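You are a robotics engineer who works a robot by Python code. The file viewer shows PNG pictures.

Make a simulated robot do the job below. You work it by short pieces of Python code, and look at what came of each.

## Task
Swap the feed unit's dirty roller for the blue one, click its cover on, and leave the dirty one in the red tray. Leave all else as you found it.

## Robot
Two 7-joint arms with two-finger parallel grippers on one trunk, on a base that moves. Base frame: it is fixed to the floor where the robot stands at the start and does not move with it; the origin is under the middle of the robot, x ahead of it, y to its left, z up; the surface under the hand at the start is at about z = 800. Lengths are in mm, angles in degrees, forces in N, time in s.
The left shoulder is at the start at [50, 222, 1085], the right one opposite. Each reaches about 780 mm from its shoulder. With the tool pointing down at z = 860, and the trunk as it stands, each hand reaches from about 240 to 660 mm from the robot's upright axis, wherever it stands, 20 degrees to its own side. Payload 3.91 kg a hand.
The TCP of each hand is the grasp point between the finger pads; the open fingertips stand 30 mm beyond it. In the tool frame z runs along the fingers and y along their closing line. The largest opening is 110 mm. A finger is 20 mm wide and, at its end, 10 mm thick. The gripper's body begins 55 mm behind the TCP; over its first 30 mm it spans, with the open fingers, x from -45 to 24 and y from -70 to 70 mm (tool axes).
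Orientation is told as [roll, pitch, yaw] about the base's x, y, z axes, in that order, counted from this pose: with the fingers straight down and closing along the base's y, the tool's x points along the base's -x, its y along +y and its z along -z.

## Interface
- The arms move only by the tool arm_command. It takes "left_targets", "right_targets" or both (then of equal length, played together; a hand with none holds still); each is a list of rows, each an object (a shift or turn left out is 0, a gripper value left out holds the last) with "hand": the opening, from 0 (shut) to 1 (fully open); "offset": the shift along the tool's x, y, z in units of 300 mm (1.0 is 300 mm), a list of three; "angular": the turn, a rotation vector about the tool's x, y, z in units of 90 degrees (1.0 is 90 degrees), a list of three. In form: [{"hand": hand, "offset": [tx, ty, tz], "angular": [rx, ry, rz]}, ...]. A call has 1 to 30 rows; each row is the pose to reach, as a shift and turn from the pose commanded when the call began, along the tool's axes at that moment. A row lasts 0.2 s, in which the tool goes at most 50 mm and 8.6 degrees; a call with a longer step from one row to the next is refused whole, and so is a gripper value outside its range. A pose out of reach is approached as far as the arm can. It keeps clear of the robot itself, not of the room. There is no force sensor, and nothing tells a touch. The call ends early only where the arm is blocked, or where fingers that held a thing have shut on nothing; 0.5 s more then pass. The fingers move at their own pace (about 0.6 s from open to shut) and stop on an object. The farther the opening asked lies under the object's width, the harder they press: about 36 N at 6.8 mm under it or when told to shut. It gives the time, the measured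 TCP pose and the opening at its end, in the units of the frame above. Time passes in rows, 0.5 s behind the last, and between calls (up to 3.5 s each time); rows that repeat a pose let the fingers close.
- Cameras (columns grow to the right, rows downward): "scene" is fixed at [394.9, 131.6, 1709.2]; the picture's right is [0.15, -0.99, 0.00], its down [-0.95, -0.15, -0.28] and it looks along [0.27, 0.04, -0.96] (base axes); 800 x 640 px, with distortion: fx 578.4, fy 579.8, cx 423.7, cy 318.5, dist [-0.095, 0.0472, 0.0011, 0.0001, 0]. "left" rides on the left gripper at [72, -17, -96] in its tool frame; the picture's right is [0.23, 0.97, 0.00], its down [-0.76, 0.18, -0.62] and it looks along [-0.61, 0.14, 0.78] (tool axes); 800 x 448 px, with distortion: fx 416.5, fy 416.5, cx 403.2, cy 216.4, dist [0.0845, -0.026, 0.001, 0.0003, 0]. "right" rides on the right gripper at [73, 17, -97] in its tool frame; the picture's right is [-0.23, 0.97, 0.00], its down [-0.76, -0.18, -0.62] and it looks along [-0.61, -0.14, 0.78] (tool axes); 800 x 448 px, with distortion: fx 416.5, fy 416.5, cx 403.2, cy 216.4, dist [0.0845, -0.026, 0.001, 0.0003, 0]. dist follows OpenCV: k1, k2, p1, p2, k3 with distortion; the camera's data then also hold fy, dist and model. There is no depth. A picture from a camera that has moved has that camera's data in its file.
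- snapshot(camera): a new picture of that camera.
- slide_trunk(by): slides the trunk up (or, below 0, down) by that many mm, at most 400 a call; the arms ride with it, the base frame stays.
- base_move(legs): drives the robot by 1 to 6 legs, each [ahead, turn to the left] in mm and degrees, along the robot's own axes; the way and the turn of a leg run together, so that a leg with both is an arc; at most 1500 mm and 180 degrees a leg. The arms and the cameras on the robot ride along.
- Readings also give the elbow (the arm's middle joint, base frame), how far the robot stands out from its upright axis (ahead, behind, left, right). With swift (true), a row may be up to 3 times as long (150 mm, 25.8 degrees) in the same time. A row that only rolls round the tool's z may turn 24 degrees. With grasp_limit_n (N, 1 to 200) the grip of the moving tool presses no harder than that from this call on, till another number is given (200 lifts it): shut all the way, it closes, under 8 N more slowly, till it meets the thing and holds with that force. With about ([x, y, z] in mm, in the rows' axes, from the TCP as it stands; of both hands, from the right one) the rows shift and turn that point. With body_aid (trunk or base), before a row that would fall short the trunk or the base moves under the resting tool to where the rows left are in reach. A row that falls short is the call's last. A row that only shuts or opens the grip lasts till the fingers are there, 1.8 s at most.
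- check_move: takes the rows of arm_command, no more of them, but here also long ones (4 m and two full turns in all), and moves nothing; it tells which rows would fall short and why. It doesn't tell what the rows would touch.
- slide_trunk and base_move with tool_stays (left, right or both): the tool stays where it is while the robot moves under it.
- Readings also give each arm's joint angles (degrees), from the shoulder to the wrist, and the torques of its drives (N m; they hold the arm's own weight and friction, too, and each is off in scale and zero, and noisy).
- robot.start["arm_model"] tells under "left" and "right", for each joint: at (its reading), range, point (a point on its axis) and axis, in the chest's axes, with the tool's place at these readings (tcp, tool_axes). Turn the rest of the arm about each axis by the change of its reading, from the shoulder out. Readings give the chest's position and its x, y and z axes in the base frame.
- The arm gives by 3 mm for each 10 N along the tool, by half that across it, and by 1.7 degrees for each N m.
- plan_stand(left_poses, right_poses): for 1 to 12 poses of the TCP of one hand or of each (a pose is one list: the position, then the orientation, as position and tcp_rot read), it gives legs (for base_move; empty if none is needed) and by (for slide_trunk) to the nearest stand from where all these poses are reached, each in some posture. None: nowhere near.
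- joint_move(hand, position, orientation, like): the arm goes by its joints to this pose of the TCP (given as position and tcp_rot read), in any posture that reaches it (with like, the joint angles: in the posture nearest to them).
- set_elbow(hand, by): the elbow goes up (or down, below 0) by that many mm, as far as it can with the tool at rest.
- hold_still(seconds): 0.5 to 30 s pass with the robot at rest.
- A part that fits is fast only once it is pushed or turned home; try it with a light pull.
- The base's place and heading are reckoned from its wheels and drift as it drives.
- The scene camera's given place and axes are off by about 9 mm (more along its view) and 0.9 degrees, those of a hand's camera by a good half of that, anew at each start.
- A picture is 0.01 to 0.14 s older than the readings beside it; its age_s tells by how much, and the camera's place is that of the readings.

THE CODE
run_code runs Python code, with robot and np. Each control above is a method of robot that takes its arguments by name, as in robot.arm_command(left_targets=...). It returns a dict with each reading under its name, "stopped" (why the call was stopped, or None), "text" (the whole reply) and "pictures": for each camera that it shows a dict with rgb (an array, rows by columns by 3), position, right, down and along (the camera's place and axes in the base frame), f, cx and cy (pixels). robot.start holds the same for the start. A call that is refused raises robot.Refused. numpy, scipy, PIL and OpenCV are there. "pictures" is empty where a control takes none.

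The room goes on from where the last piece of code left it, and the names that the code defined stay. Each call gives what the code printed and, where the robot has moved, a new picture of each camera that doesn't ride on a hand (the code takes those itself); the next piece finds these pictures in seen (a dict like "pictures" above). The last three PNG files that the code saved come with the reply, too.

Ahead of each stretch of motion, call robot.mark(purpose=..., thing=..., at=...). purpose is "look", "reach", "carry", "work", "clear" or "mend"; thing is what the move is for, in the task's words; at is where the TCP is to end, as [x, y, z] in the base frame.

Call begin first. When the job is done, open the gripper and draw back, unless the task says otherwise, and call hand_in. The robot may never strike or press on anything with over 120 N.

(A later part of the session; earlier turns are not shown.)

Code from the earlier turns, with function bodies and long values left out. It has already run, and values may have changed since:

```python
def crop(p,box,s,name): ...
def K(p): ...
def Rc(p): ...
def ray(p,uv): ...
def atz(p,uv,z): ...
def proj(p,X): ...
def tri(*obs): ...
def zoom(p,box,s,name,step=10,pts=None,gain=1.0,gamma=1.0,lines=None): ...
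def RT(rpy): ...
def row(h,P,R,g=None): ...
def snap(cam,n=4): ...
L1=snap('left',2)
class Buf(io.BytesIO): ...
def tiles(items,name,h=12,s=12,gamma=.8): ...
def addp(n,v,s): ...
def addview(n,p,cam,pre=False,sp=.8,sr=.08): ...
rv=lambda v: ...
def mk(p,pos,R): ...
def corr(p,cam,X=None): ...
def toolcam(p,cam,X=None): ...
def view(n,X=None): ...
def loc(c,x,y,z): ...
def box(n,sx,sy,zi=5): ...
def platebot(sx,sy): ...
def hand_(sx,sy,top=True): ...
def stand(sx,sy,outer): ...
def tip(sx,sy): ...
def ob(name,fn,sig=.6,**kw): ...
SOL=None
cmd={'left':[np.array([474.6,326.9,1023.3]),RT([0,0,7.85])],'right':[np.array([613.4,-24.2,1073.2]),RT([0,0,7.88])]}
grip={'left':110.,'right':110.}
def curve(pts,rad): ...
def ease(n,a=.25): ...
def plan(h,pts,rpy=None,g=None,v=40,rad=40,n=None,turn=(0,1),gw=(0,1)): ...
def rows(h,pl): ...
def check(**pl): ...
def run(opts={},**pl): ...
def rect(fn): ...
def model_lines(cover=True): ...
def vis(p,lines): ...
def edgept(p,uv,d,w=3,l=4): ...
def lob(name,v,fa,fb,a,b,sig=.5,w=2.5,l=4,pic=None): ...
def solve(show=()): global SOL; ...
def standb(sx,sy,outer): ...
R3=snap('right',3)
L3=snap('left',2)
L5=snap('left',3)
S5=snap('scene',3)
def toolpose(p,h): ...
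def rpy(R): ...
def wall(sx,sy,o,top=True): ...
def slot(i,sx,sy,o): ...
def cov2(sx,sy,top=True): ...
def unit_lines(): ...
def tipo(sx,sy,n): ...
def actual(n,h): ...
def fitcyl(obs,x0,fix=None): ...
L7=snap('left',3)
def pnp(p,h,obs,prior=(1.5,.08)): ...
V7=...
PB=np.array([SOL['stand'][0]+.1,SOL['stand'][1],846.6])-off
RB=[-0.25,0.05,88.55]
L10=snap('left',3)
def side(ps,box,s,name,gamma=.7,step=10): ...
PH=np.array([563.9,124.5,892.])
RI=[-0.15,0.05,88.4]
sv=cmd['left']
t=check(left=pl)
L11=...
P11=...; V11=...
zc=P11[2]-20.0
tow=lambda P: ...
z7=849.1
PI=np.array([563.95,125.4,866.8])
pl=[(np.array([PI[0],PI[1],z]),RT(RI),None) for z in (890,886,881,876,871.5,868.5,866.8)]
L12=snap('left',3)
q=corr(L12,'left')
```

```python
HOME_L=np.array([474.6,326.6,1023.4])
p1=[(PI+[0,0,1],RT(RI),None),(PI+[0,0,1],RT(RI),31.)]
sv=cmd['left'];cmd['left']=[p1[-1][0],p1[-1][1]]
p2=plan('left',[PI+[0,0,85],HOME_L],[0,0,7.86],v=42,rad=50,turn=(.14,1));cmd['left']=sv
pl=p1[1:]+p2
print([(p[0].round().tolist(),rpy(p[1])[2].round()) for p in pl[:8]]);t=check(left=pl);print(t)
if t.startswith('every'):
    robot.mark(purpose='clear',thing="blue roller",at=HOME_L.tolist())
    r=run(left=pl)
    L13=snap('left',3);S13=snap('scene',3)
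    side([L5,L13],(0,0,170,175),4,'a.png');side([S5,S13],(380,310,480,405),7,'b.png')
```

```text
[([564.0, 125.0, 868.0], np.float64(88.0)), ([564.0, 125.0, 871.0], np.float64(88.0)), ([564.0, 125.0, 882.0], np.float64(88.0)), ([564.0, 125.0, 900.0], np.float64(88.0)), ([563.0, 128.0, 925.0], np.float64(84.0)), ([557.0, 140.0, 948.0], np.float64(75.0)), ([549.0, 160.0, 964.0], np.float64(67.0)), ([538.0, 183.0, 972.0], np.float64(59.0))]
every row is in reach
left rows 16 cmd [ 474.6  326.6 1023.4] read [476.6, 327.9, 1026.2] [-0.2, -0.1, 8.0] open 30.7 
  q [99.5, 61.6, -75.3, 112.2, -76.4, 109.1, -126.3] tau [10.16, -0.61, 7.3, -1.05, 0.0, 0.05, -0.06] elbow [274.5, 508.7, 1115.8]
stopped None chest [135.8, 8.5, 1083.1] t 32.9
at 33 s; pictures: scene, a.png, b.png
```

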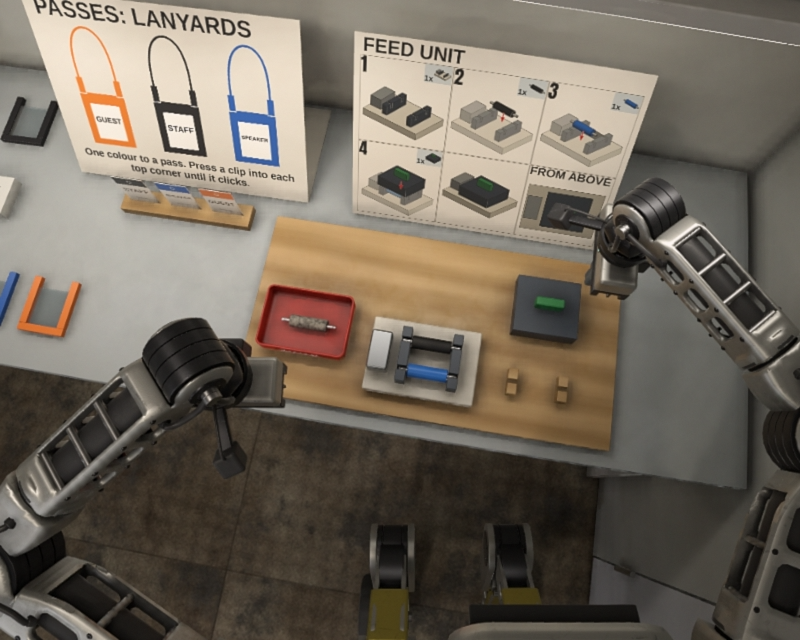

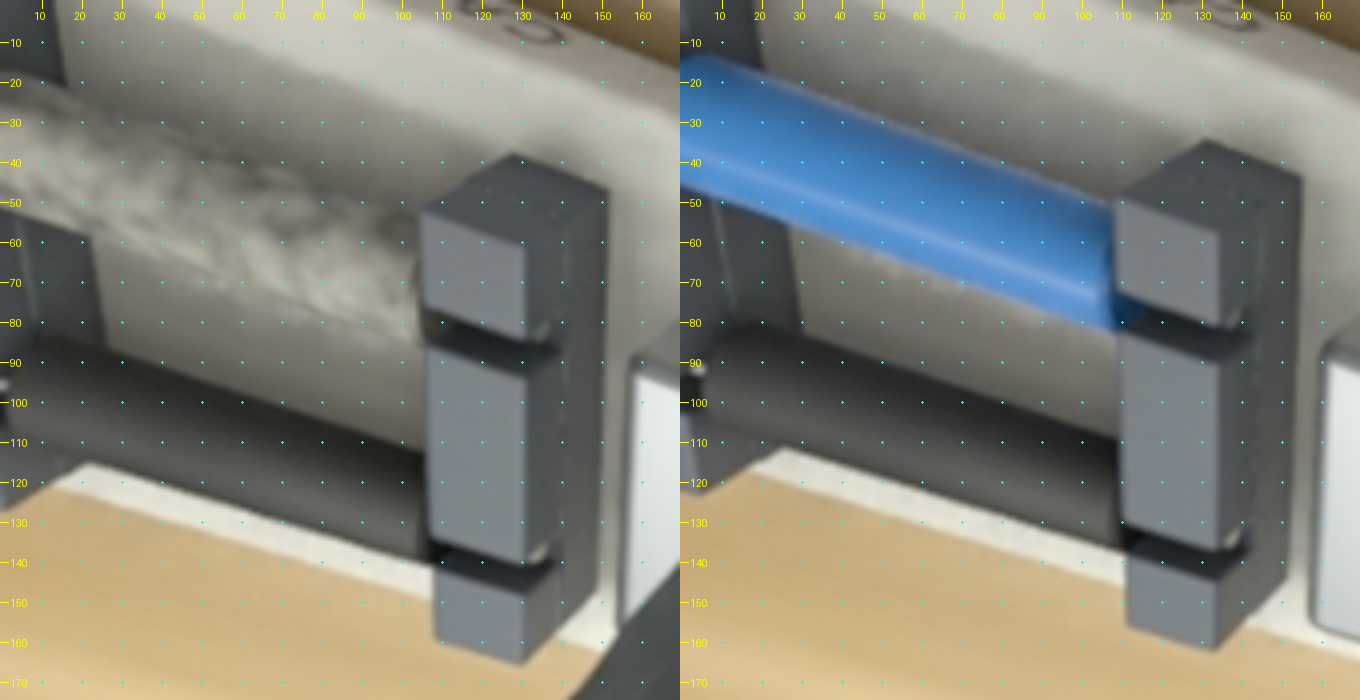

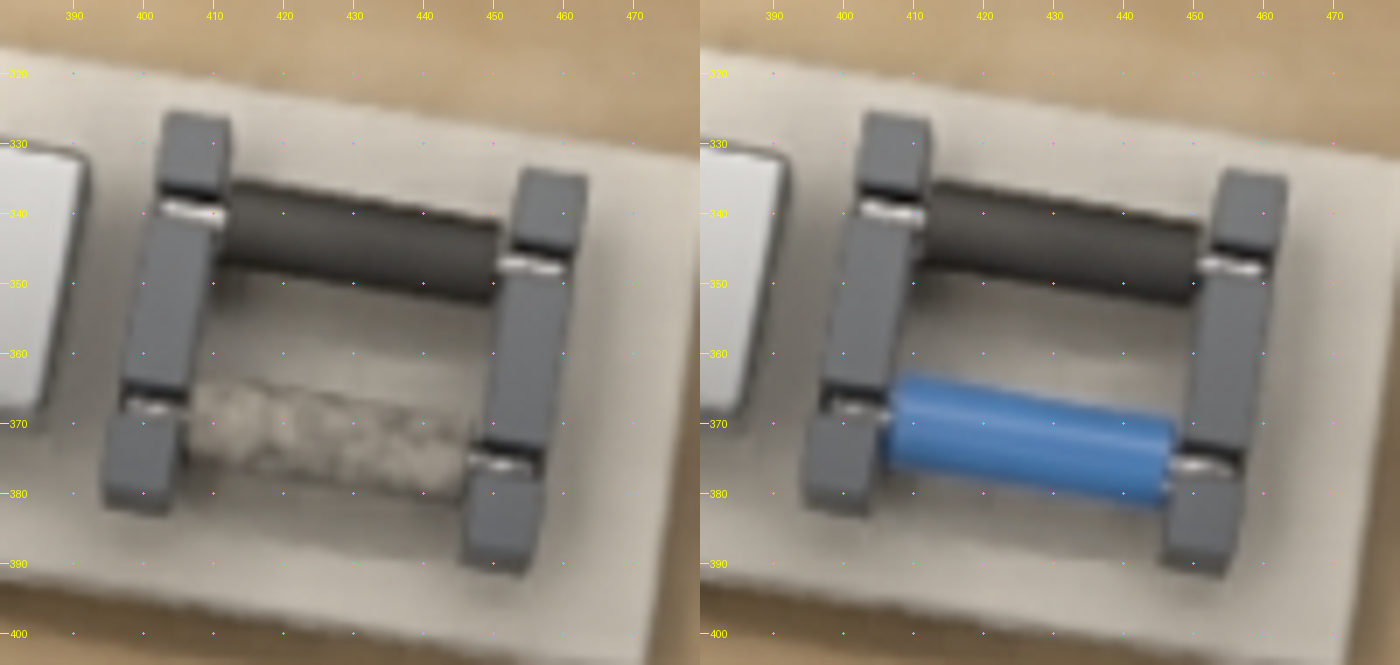

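```python
print(cmd['right'][0],rpy(cmd['right'][1]),r['right_position'],r['right_tcp_rot'])
grip['right']=0.
RC2=[0,0,-91.0]
pl=plan('right',[[694.6,-48.3,925],[694.6,-48.3,905]],RC2,g=38,v=22,rad=25,gw=(0,.6))
t=check(right=pl);print(t)
if t.startswith('every'):
    robot.mark(purpose='mend',thing="feed unit's cover",at=[694.6,-48.3,876])
    r=run(right=pl)
    R14=snap('right',3)
    q=corr(R14,'right');zoom(q,(190,0,550,260),4,'b.png',step=10,lines=vis(q,rect(cov2)+model_lines(False)),gamma=.7)
```

```text
[719.92524091 -95.81467546 945.15702435] [  0.25333823   0.00888466 -91.48231494] [719.7, -95.6, 944.8] [0.3, 0.0, -91.5]
every row is in reach
right rows 5 cmd [694.6 -48.3 905. ] read [695.8, -48.8, 905.6] [0.0, -0.2, -90.9] open 37.9 
  q [97.2, 23.3, -100.3, 68.8, -81.1, 85.7, -36.7] tau [12.83, -0.01, 5.98, -0.72, 0.14, 0.16, 0.13] elbow [505.3, -264.7, 1116.2]
stopped None chest [135.8, 8.5, 1083.1] t 34.2
at 34 s; pictures: scene, b.png
```

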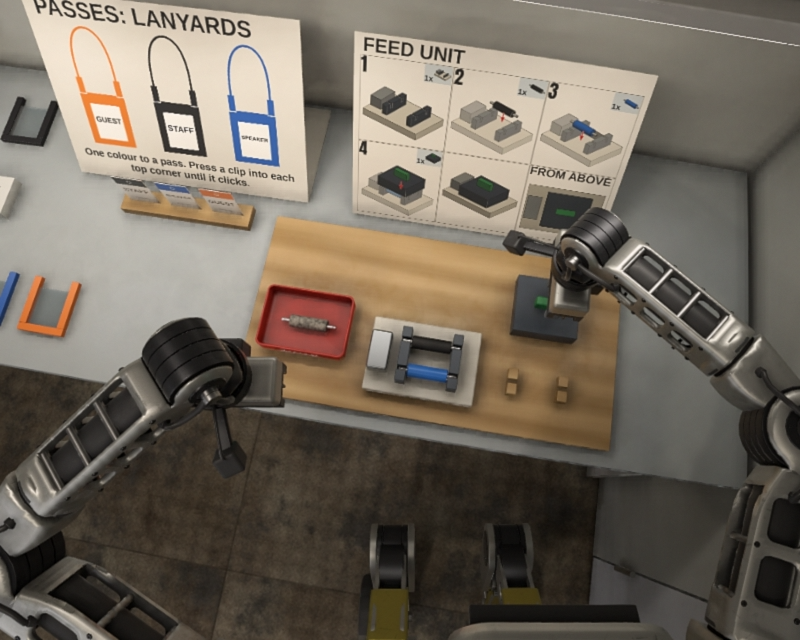

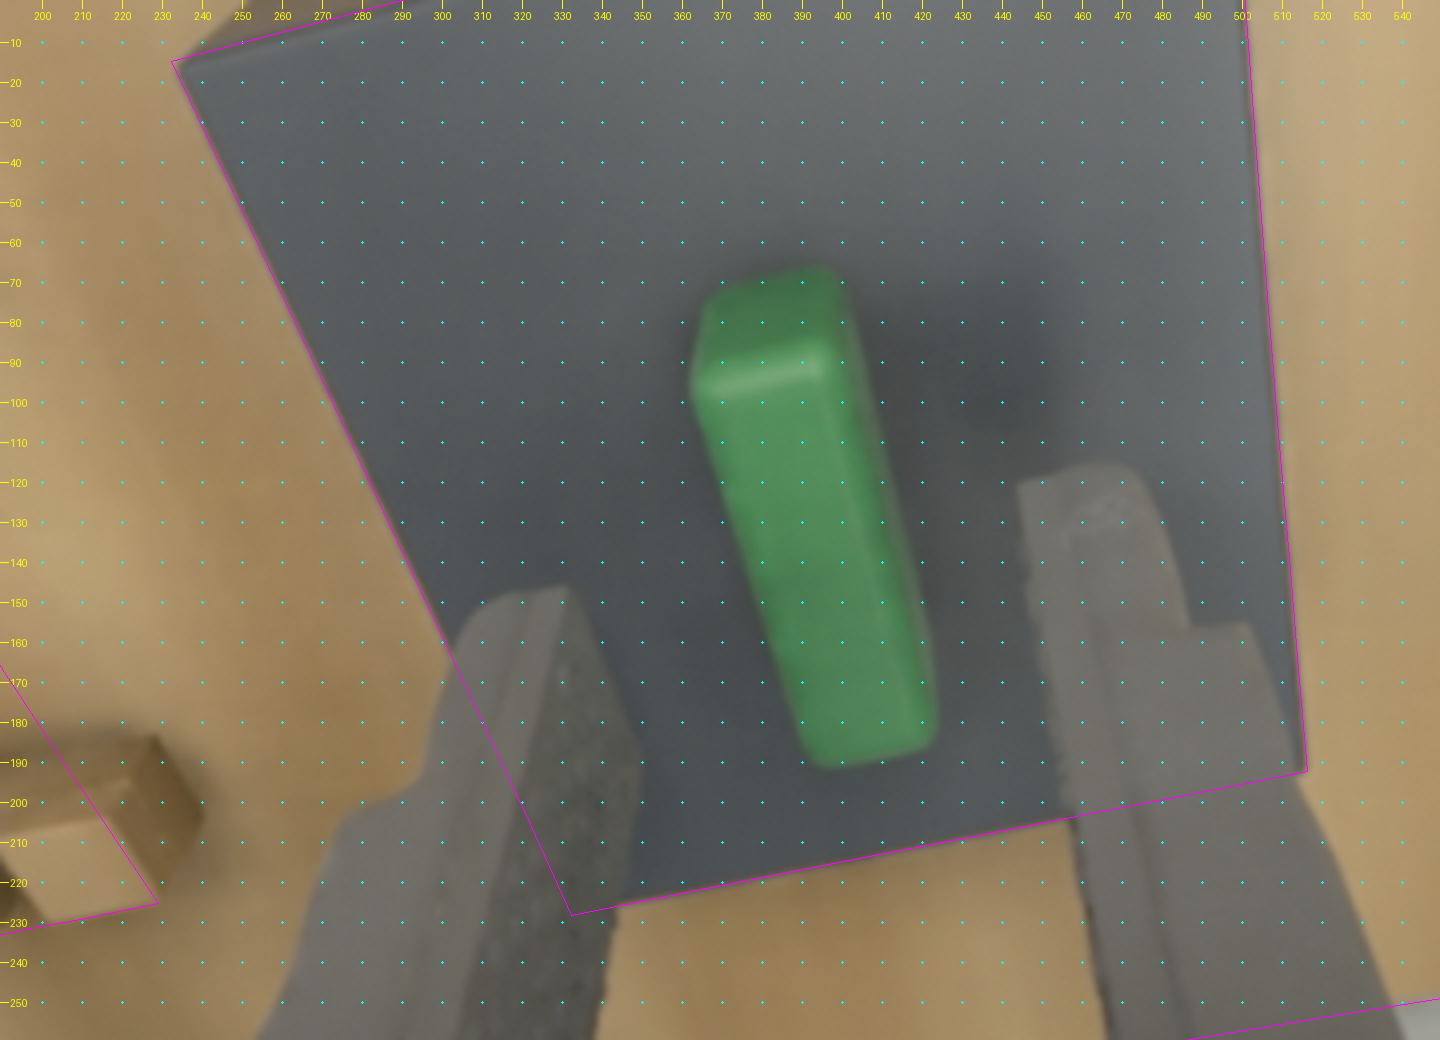

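```python
V14,P14,R14_=pnp(R14,'right',[(cov2(-1,1),(232.7,15.7)),(cov2(1,-1),(516.3,193)),(stand(1,-1,1),(228.5,225)),(stand(1,-1,0),(216,203))])
off=P14-cmd['right'][0];print(off)
ztop=SOL['board'][5]+SOL['cover'][5]-SOL['cover'][6]
PG=np.array([SOL['cov2'][0],SOL['cov2'][1],ztop+31.5])-off;print(PG)
assert np.abs(PG-[694.6,-48.3,875.5]).max()<2.5
RC2=[0,0.15,-91.1]
pl=plan('right',[PG],RC2,g=26,v=14)+[(PG,RT(RC2),20.),(PG,RT(RC2),0.)]
r=run(opts={'grasp_limit_n':200},right=pl)
R15=snap('right',3)
side([R3,R15],(190,0,550,290),2,'a.png',step=20)
tiles([(R3,(207,46)),(R3,(530,233)),(R3,(238,17)),(R3,(390,108)),(R15,(207,46)),(R15,(530,233)),(R15,(238,17)),(R15,(390,108))],'b.png')
```

```text
tool [694.21 -48.34 904.89] [ -0.03  -0.14 -90.95] rms 0.63
[-0.39096498 -0.04128336 -0.11228012]
[694.94184661 -48.23830405 875.22111498]
right rows 5 cmd [694.9 -48.2 875.2] read [693.0, -49.1, 877.8] [0.1, 0.2, -91.0] open 13.3 
  q [94.4, 23.5, -101.1, 69.2, -82.8, 82.4, -36.3] tau [13.07, -0.1, 6.58, -0.47, 0.18, 0.2, 0.01] elbow [504.3, -262.9, 1102.0]
stopped None chest [135.8, 8.5, 1083.1] t 36.1
at 36 s; pictures: scene, a.png, b.png
```

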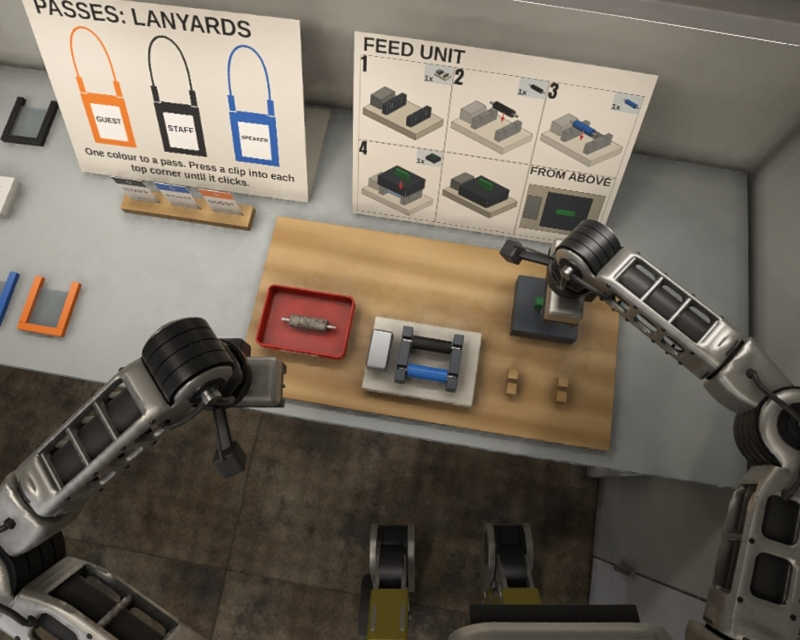

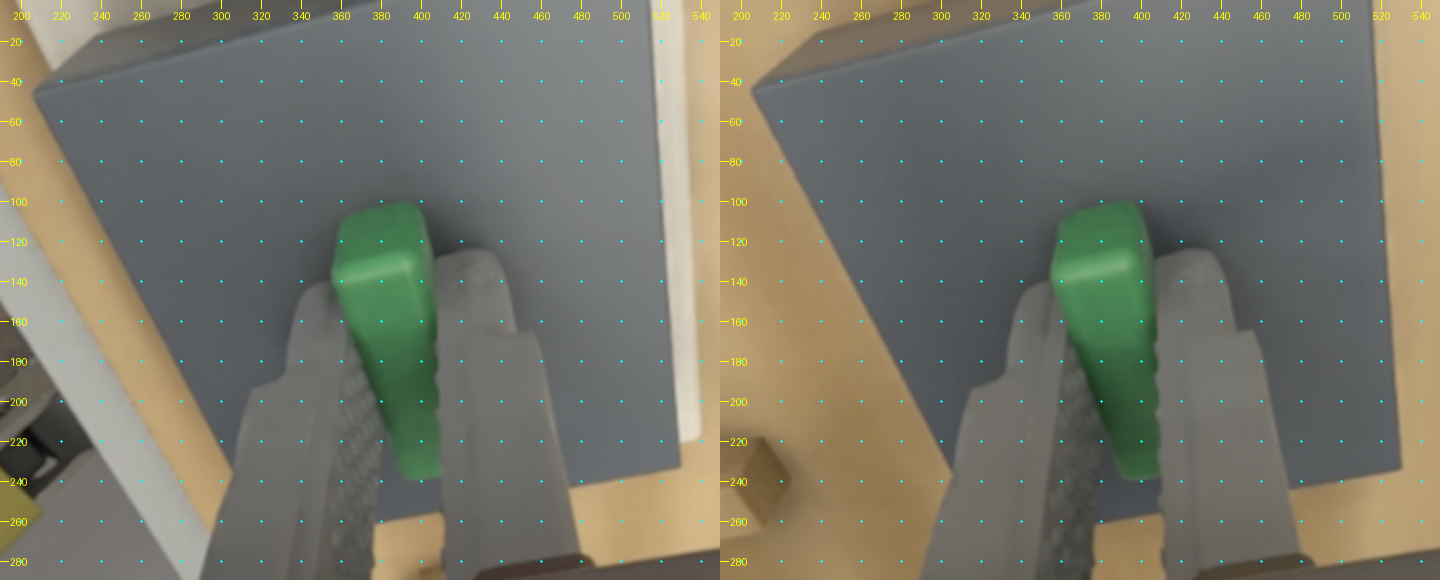

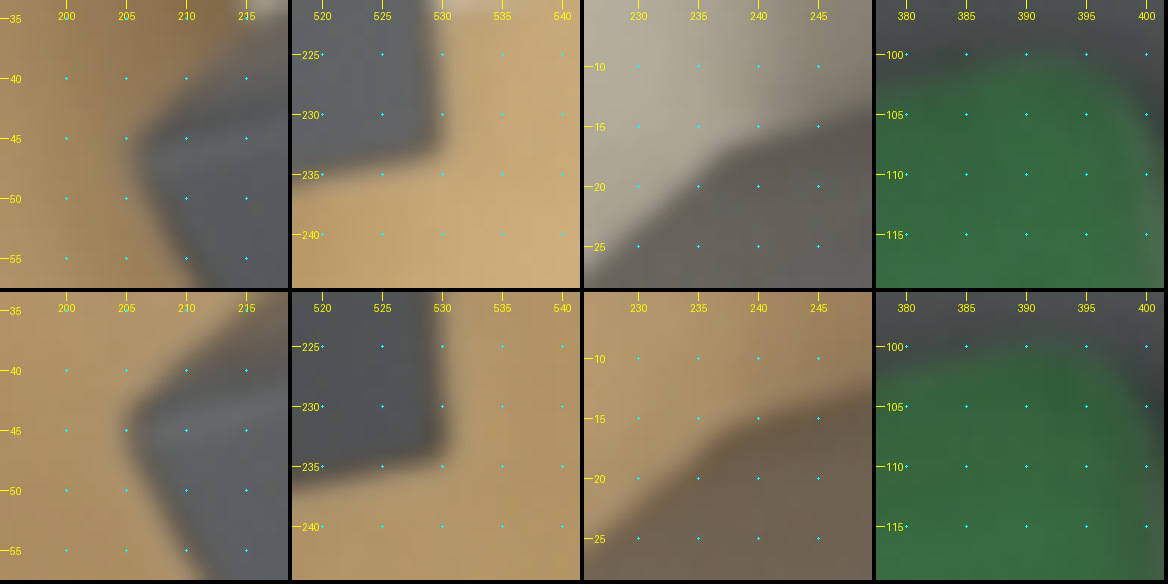

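```python
P3,R3_=actual('R3','right');print(P3,rpy(R3_))
PV=np.array([586.5,124.2,934.]);RC3=[0.1,0.15,-91.6]
pl=plan('right',[[PG[0],PG[1],946],[PV[0],PV[1],946],PV],RC3,v=26,rad=40)
print([p[0].round().tolist() for p in pl]);t=check(right=pl);print(t)
if t.startswith('every'):
    robot.mark(purpose='carry',thing="feed unit's cover",at=[586.5,124.2,897])
    r=run(right=pl)
    R16=snap('right',3);L16=snap('left',3)
    crop(R16,(0,0,800,448),2,'a.png')
    q=corr(L16,'left');zoom(q,(0,0,280,220),5,'b.png',step=10,lines=vis(q,unit_lines()),gamma=.6)
    tiles([(R15,(207,46)),(R15,(530,233)),(R16,(207,46)),(R16,(530,233))],'c.png')
```

```text
[586.04192953 125.19755319 897.79142467] [  0.36980013  -0.02603769 -91.59597065]
[[695.0, -48.0, 879.0], [695.0, -48.0, 889.0], [695.0, -48.0, 907.0], [692.0, -43.0, 931.0], [681.0, -26.0, 945.0], [668.0, -5.0, 946.0], [654.0, 16.0, 946.0], [641.0, 38.0, 946.0], [628.0, 59.0, 946.0], [614.0, 80.0, 946.0], [601.0, 101.0, 946.0], [592.0, 116.0, 943.0], [587.0, 123.0, 937.0], [586.0, 124.0, 934.0]]
every row is in reach
right rows 14 cmd [586.5 124.2 934. ] read [587.9, 126.6, 934.5] [0.1, 0.3, -91.3] open 13.3 
  q [100.8, 1.5, -97.3, 71.6, -77.6, 86.5, -11.7] tau [11.7, 1.38, 6.72, -0.72, 0.09, 0.16, 0.01] elbow [502.9, -150.5, 1138.1]
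stopped None chest [135.8, 8.5, 1082.9] t 39.3
at 39 s; pictures: scene, a.png, b.png, c.png
```

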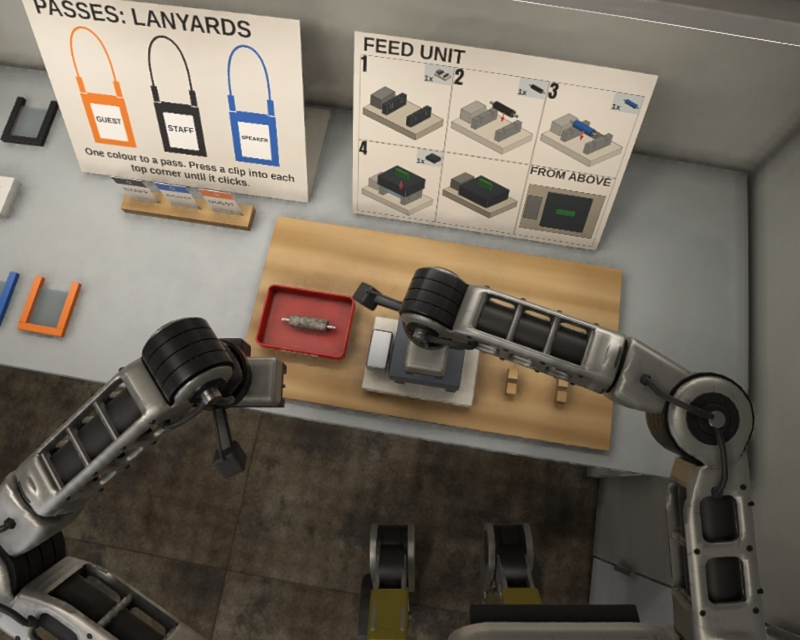

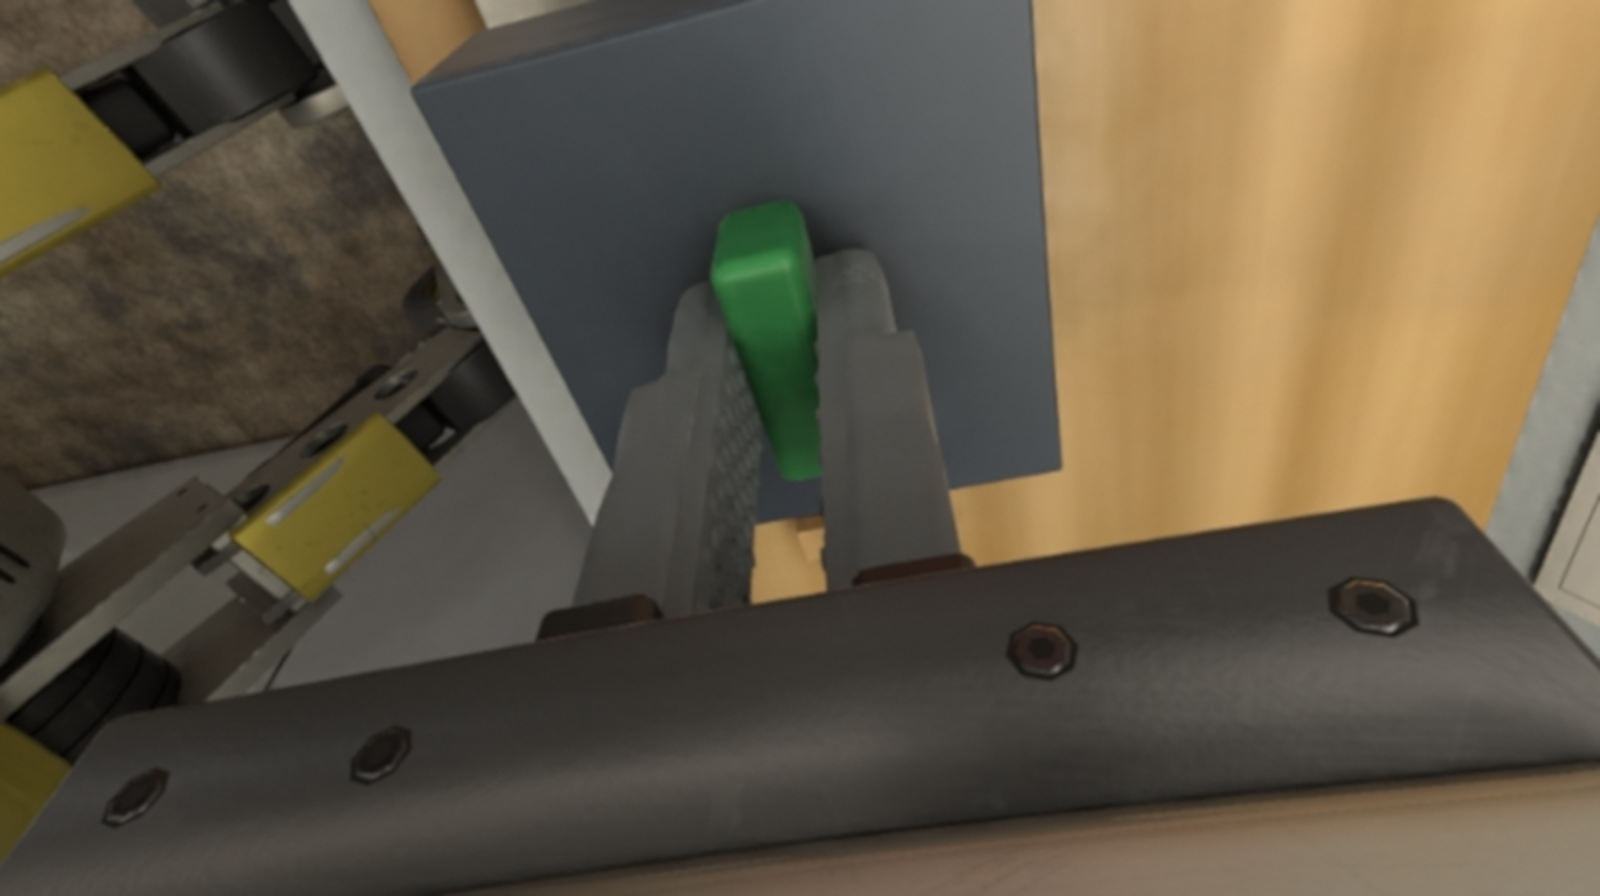

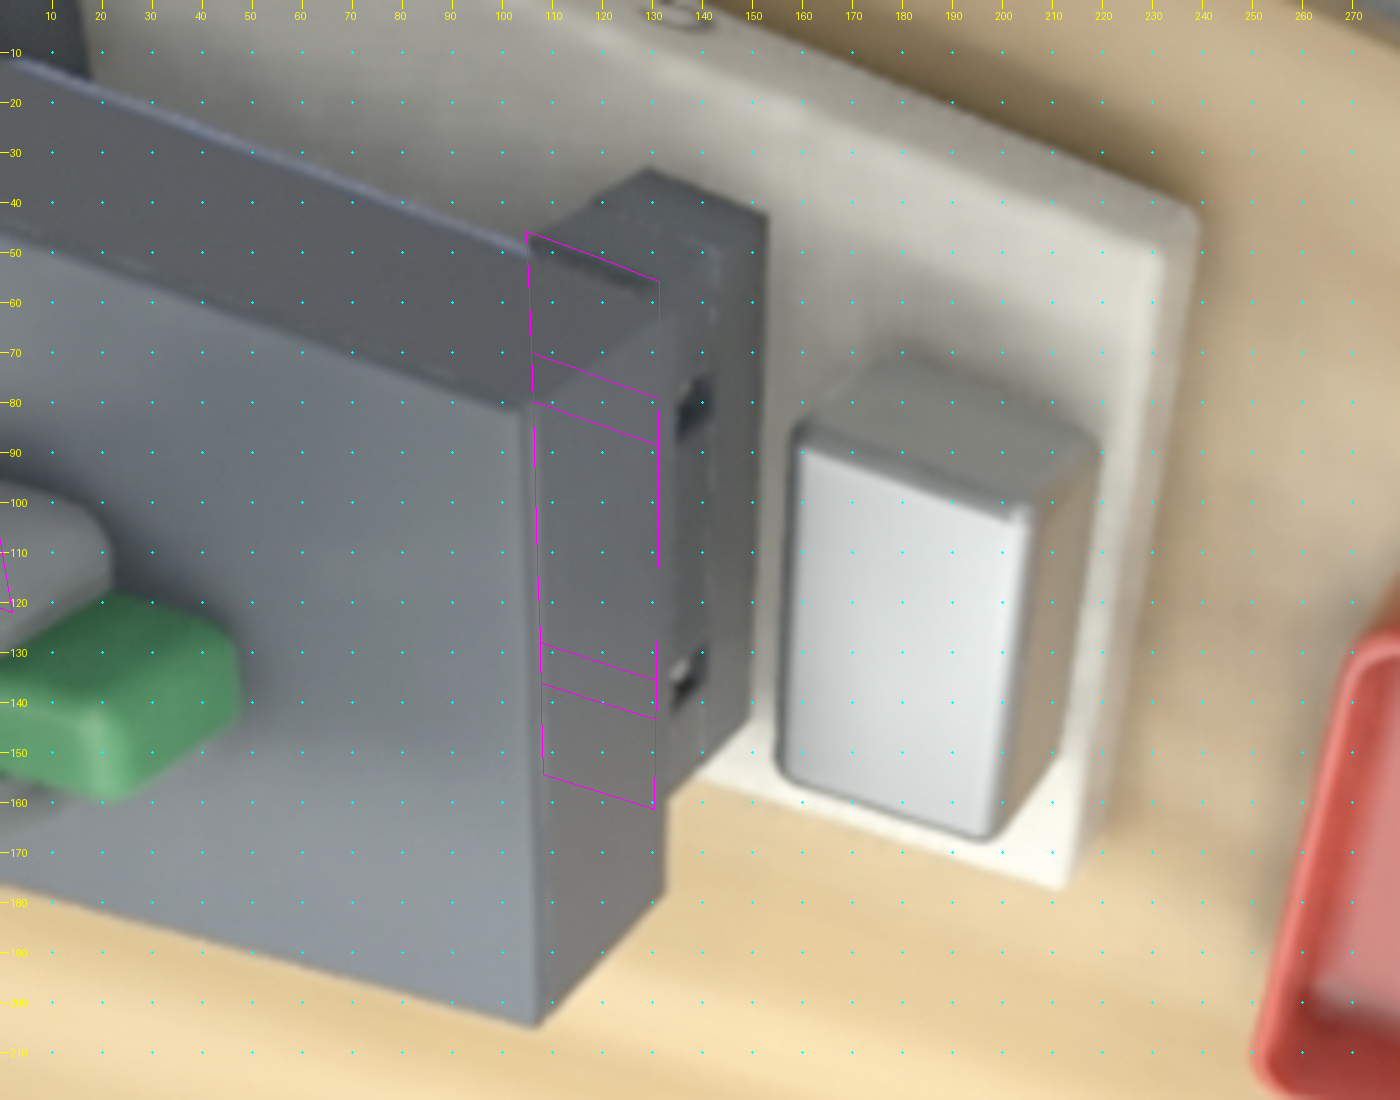

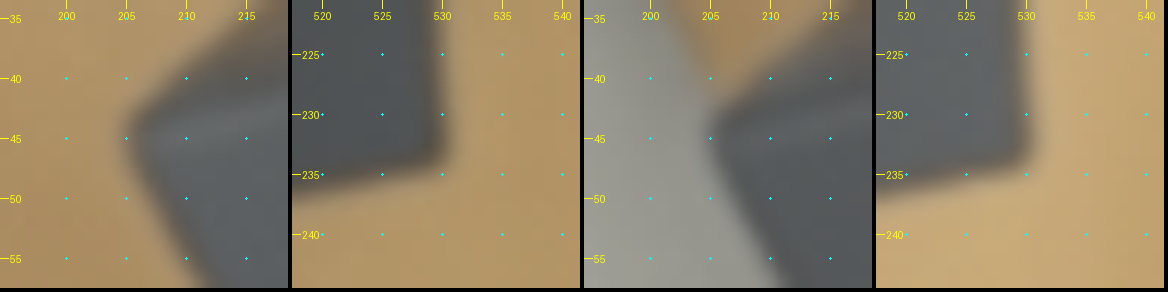

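```python
S16=snap('scene',3)
addview('R16',R16,'right',sp=1.2);addview('L16',L16,'left',sp=1.2)
addp('cov3',[0,0,37,0,0,0],[5,5,5,.5,.5,2])
def covm(n,sx,sy,zi=5):
    def f(X):
        c=np.array([X['cover'][0],X['cover'][1],X['cover'][6]]);return c+X[n][:3]+rv(X[n][3:])@(box('cover',sx,sy,zi)(X)-c)
    return f
c3=lambda *a:covm('cov3',*a)
ob('c3NL',c3(-1,1),R16=(206.5,44.5),L16=(104.5,82.5));ob('c3FR',c3(1,-1),R16=(530.3,234));ob('c3bNL',c3(-1,1,6),1,R16=(237.7,16.3))
ob('c3FL',c3(1,1),L16=(107,205.5));ob('c3bFL',c3(1,1,6),L16=(132.7,178.5))
lob('c3N','R16',c3(-1,1),c3(-1,-1),(216,64),(299,220));lob('c3F','R16',c3(1,1),c3(1,-1),(515,10),(528.5,210))
lob('c3F','L16',c3(1,1),c3(1,-1),(8,178.5),(97,202.7))
lob('bdN','R16',box('board',-1,1),box('board',-1,-1),(186.5,6),(202,34),w=3);lob('bdF','R16',box('board',1,1),box('board',1,-1),(794,123),(748,253),w=4)
lob('plN','R16',box('plate',-1,1),box('plate',-1,-1),(238.5,4),(241,9),w=3,l=2,sig=1.2)
ob('wbo',wall(-1,1,1,False),L16=(153.2,42.5));ob('wbi',wall(-1,1,0,False),L16=(129,33));ob('wbF',wall(1,1,1,False),L16=(149.8,143.7))
ob('plNL',box('plate',-1,1),1,L16=(232.5,50));ob('plFL',box('plate',1,1),1,L16=(212.7,177.7))
lob('bdN','L16',box('board',-1,1),box('board',-1,-1),(330,31),(480,95),w=4);lob('bdL','L16',box('board',-1,1),box('board',1,1),(493,114),(480,137),w=4)
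solve(show=['cover','wall','cov3','v_R16','v_L16'])
P,R=actual('R16','right');print(P,rpy(R))
tiles([(R16,(399,267)),(S16,(391,377)),(S16,(460,388)),(R16,(239,10))],'c.png')
zoom(view('L16'),(0,0,280,220),5,'b.png',step=10,lines=vis(view('L16'),rect(c3)+rect(lambda a,b:c3(a,b,6))),gamma=.6)
q=mk(S16,view('S')['position'],Rc(view('S')));zoom(q,(380,340,480,405),12,'a.png',lines=rect(c3),gamma=.6)
```

```text
rms 0.44 0.57
  big cvNL R3 [-1.3  0.1]
  big t TL [ 0.1 -1.3]
  big c3NL R16 [-1.6  0.1]
cover [586.37 123.74  -1.43  45.54  50.01 864.33 831.42] +- [0.4 0.4 0.1 0.1 0.1 1.  1. ]
wall [586.   123.86  -1.53  41.5   31.58  45.95 858.97] +- [0.4 0.4 0.1 0.1 0.1 0.2 1. ]
v_R16 [-0.62  0.63  1.05 -0.01  0.01 -0.02] +- [0.5 0.6 0.5 0.1 0.1 0.1]
v_L16 [ 0.33 -0.88 -1.22  0.02  0.01 -0.02] +- [0.6 0.7 0.6 0.1 0.1 0.1]
cov3 [ 0.71  2.09 37.67  0.09 -0.04 -0.12] +- [0.3 0.5 0.5 0.2 0.3 0.2]
[586.88362025 126.62087027 934.63833077] [  0.22665781   0.25822082 -91.44768715]
at 39 s; pictures: c.png, b.png, a.png
```

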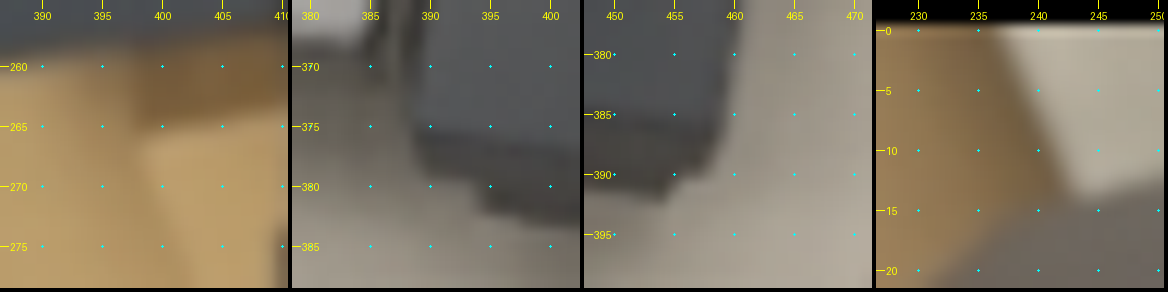

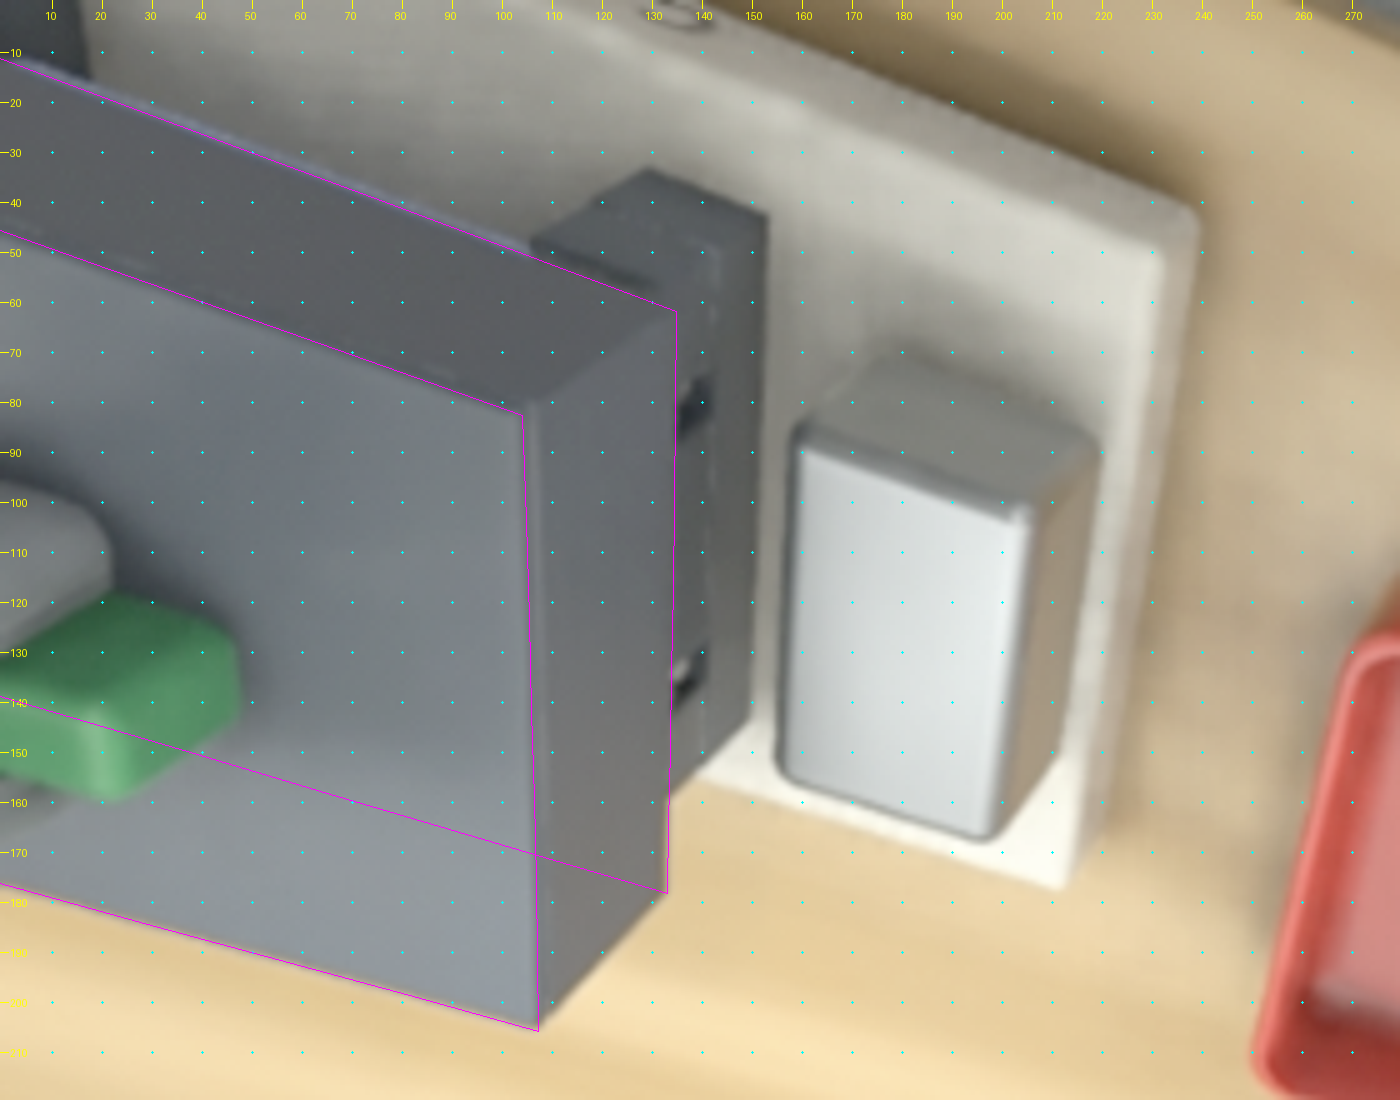

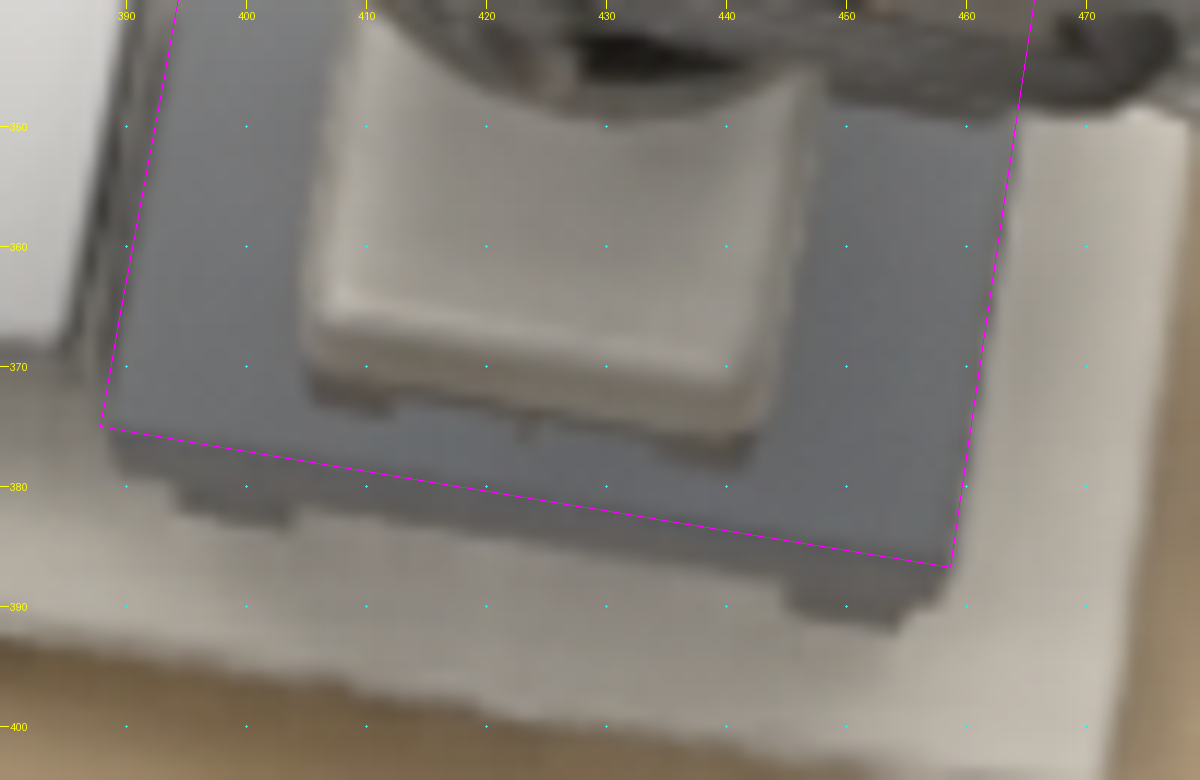

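```python
PS=np.array([PV[0]-0.85,PV[1]-1.75,896.3])
at=lambda z,g=None:(np.array([PS[0],PS[1],z]),RT(RC3),g)
r=run(right=[at(z) for z in (932,928,923,917,910,903,898.5,896.3)])
R17=snap('right',3);L17=snap('left',3)
side([L3,L17],(80,20,250,190),4,'a.png')
side([R3,R17],(190,0,560,310),2,'b.png',step=20)
tiles([(R3,(207,46)),(R3,(535,226)),(R3,(220,28)),(R3,(404,290)),(R17,(207,46)),(R17,(535,226)),(R17,(220,28)),(R17,(404,290))],'c.png')
```

```text
right rows 8 cmd [585.6 122.4 896.3] read [586.1, 123.6, 898.9] [0.3, 0.7, -91.4] open 13.3 
  q [97.4, 2.3, -99.5, 73.8, -80.4, 82.6, -10.3] tau [11.2, 0.7, 5.12, -0.68, 0.23, 0.64, 0.08] elbow [502.4, -153.6, 1117.3]
stopped None chest [135.9, 8.7, 1082.9] t 41.2
at 41 s; pictures: scene, a.png, b.png, c.png
```

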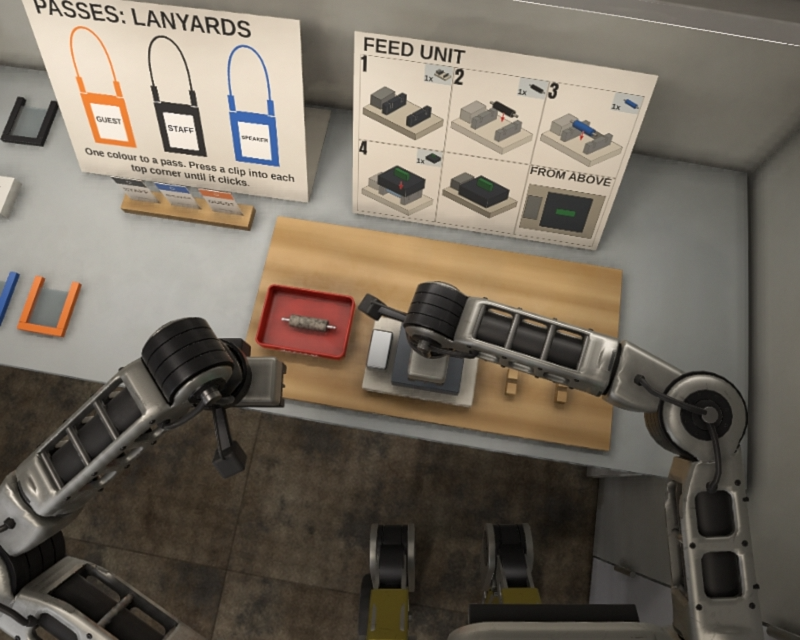

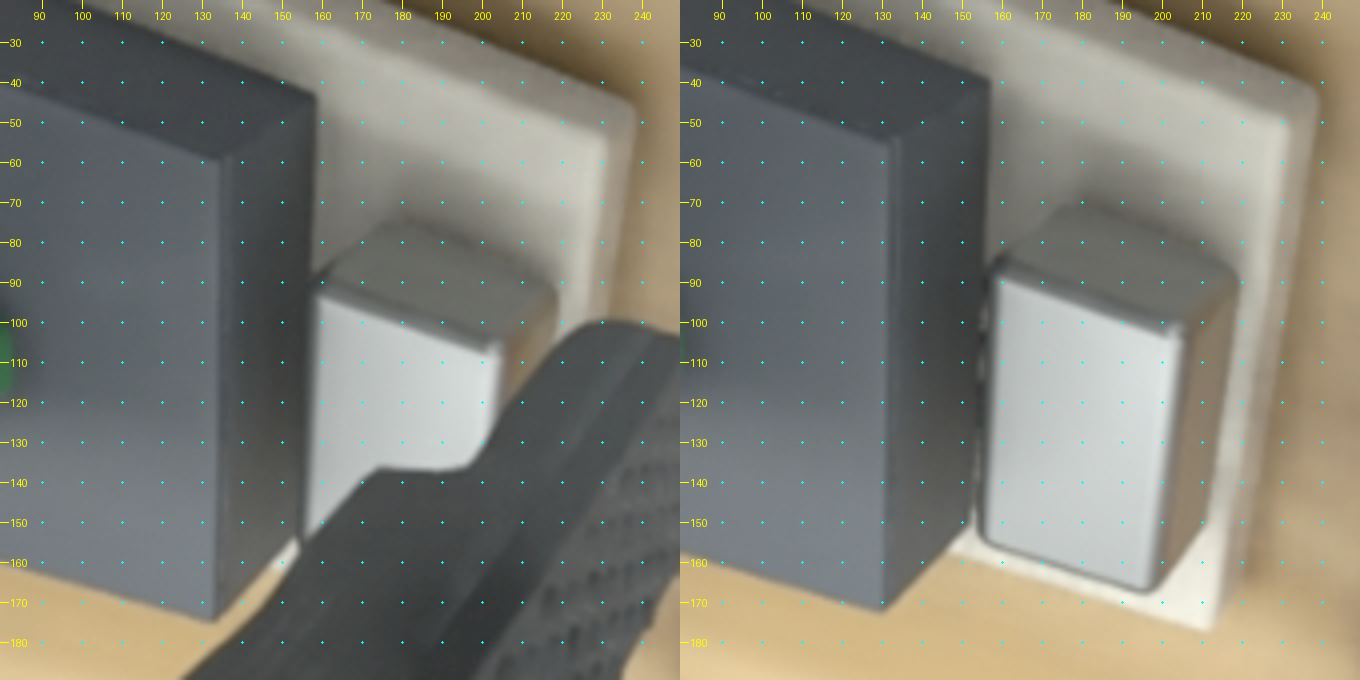

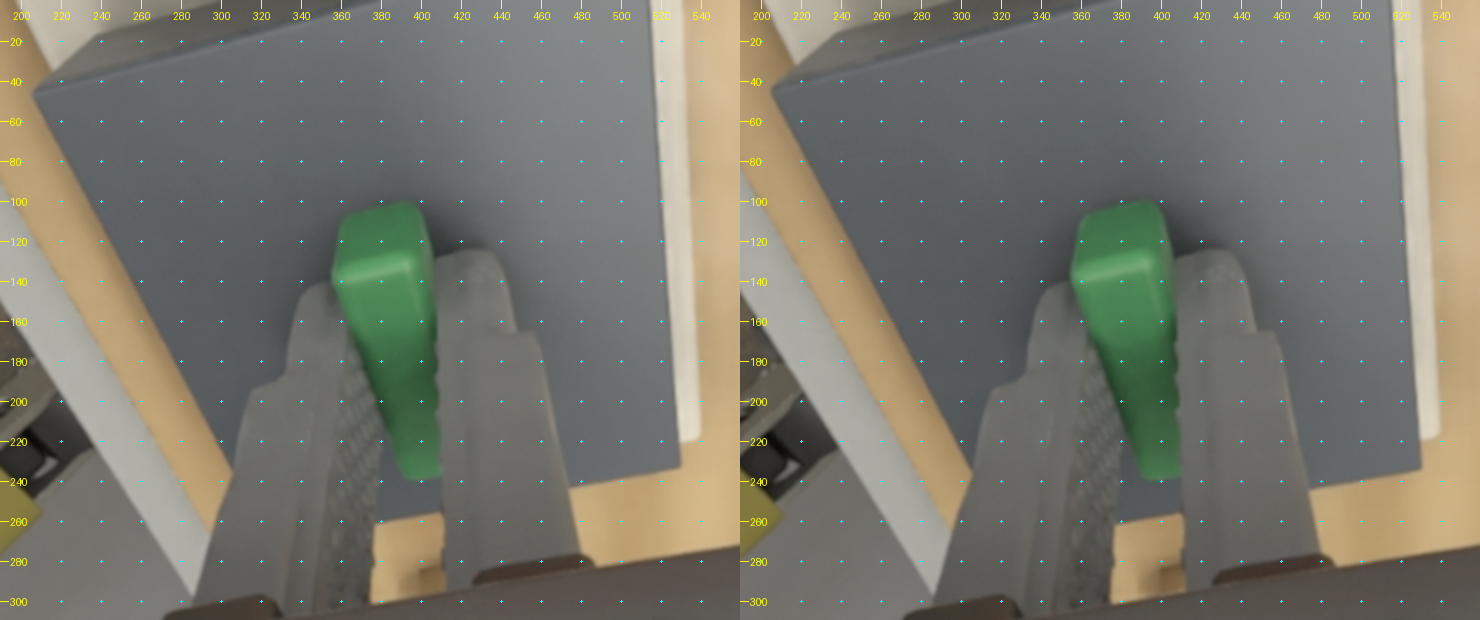

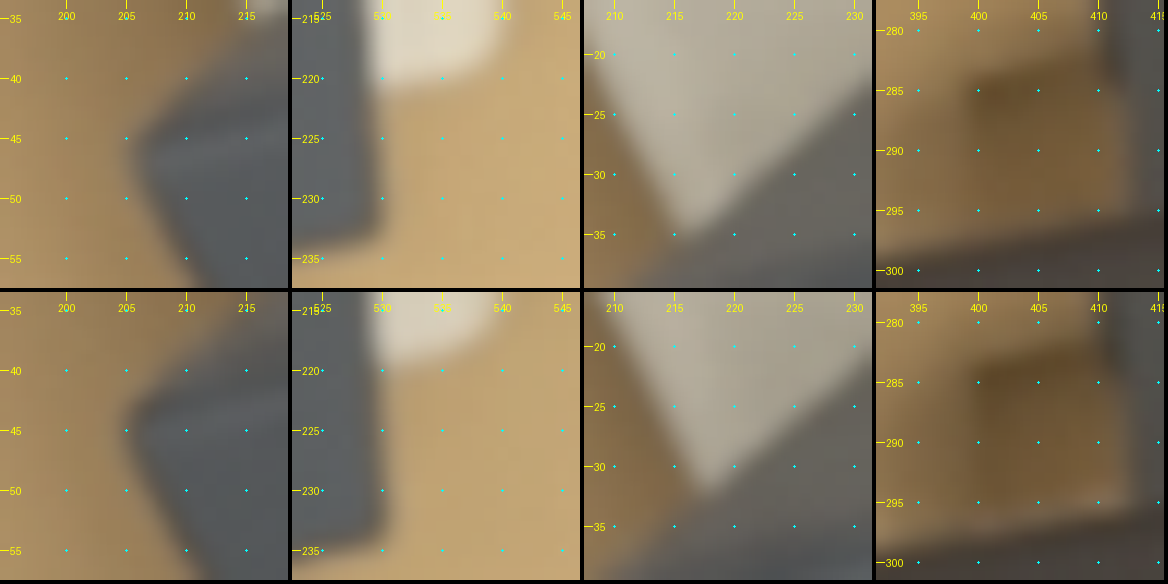

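```python
robot.mark(purpose='work',thing="feed unit's cover",at=[PS[0],PS[1],896])
r=run(right=[at(z) for z in (894,891.5,889.5,888.5)])
R18=snap('right',3);L18=snap('left',3)
side([L17,L18],(80,20,250,190),4,'a.png')
tiles([(R3,(207,46)),(R3,(535,226)),(R3,(220,28)),(R3,(404,290)),(R18,(207,46)),(R18,(535,226)),(R18,(220,28)),(R18,(404,290))],'c.png')
def gap(p):
    e=lambda uv,d,w=5:edgept(p,uv,d,w,5)
    if p['position'][1]>250:
        a=e((158,52),(0,1))[0];b=e((230,75),(-.13,1))[0];c=e((100,165),(1,.27))[1];d=e((190,22),(1,.4))[1];return np.round([b-a,c-d],2)
    a=e((521,100),(.07,1),4)[0];b=e((536,100),(.04,1),4)[0];c=e((534.5,219.5),(1,-.2),4)[1];d=e((520,235),(1,-.2),4)[1];return np.round([b-a,d-c],2)
for n,p in dict(L1=L1,L3=L3,L17=L17,L18=L18,R3=R3,R17=R17,R18=R18).items(): print(n,gap(p))
```

```text
right rows 4 cmd [585.6 122.4 888.5] read [586.8, 124.3, 897.1] [0.2, 0.5, -91.3] open 13.3 
  q [97.1, 1.9, -99.6, 72.9, -80.5, 82.8, -10.8] tau [7.42, 0.56, 0.08, -0.22, 0.1, 0.6, 0.04] elbow [503.8, -152.8, 1115.7]
stopped None chest [133.3, 9.7, 1083.3] t 42.2
L1 [ 70.11 141.04]
L3 [ 70.41 140.72]
L17 [ 71.81 142.97]
L18 [ 69.91 140.97]
R3 [13.6 15.7]
R17 [12.3  18.15]
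R18 [12.6 15.4]
at 42 s; pictures: scene, a.png, c.png
```

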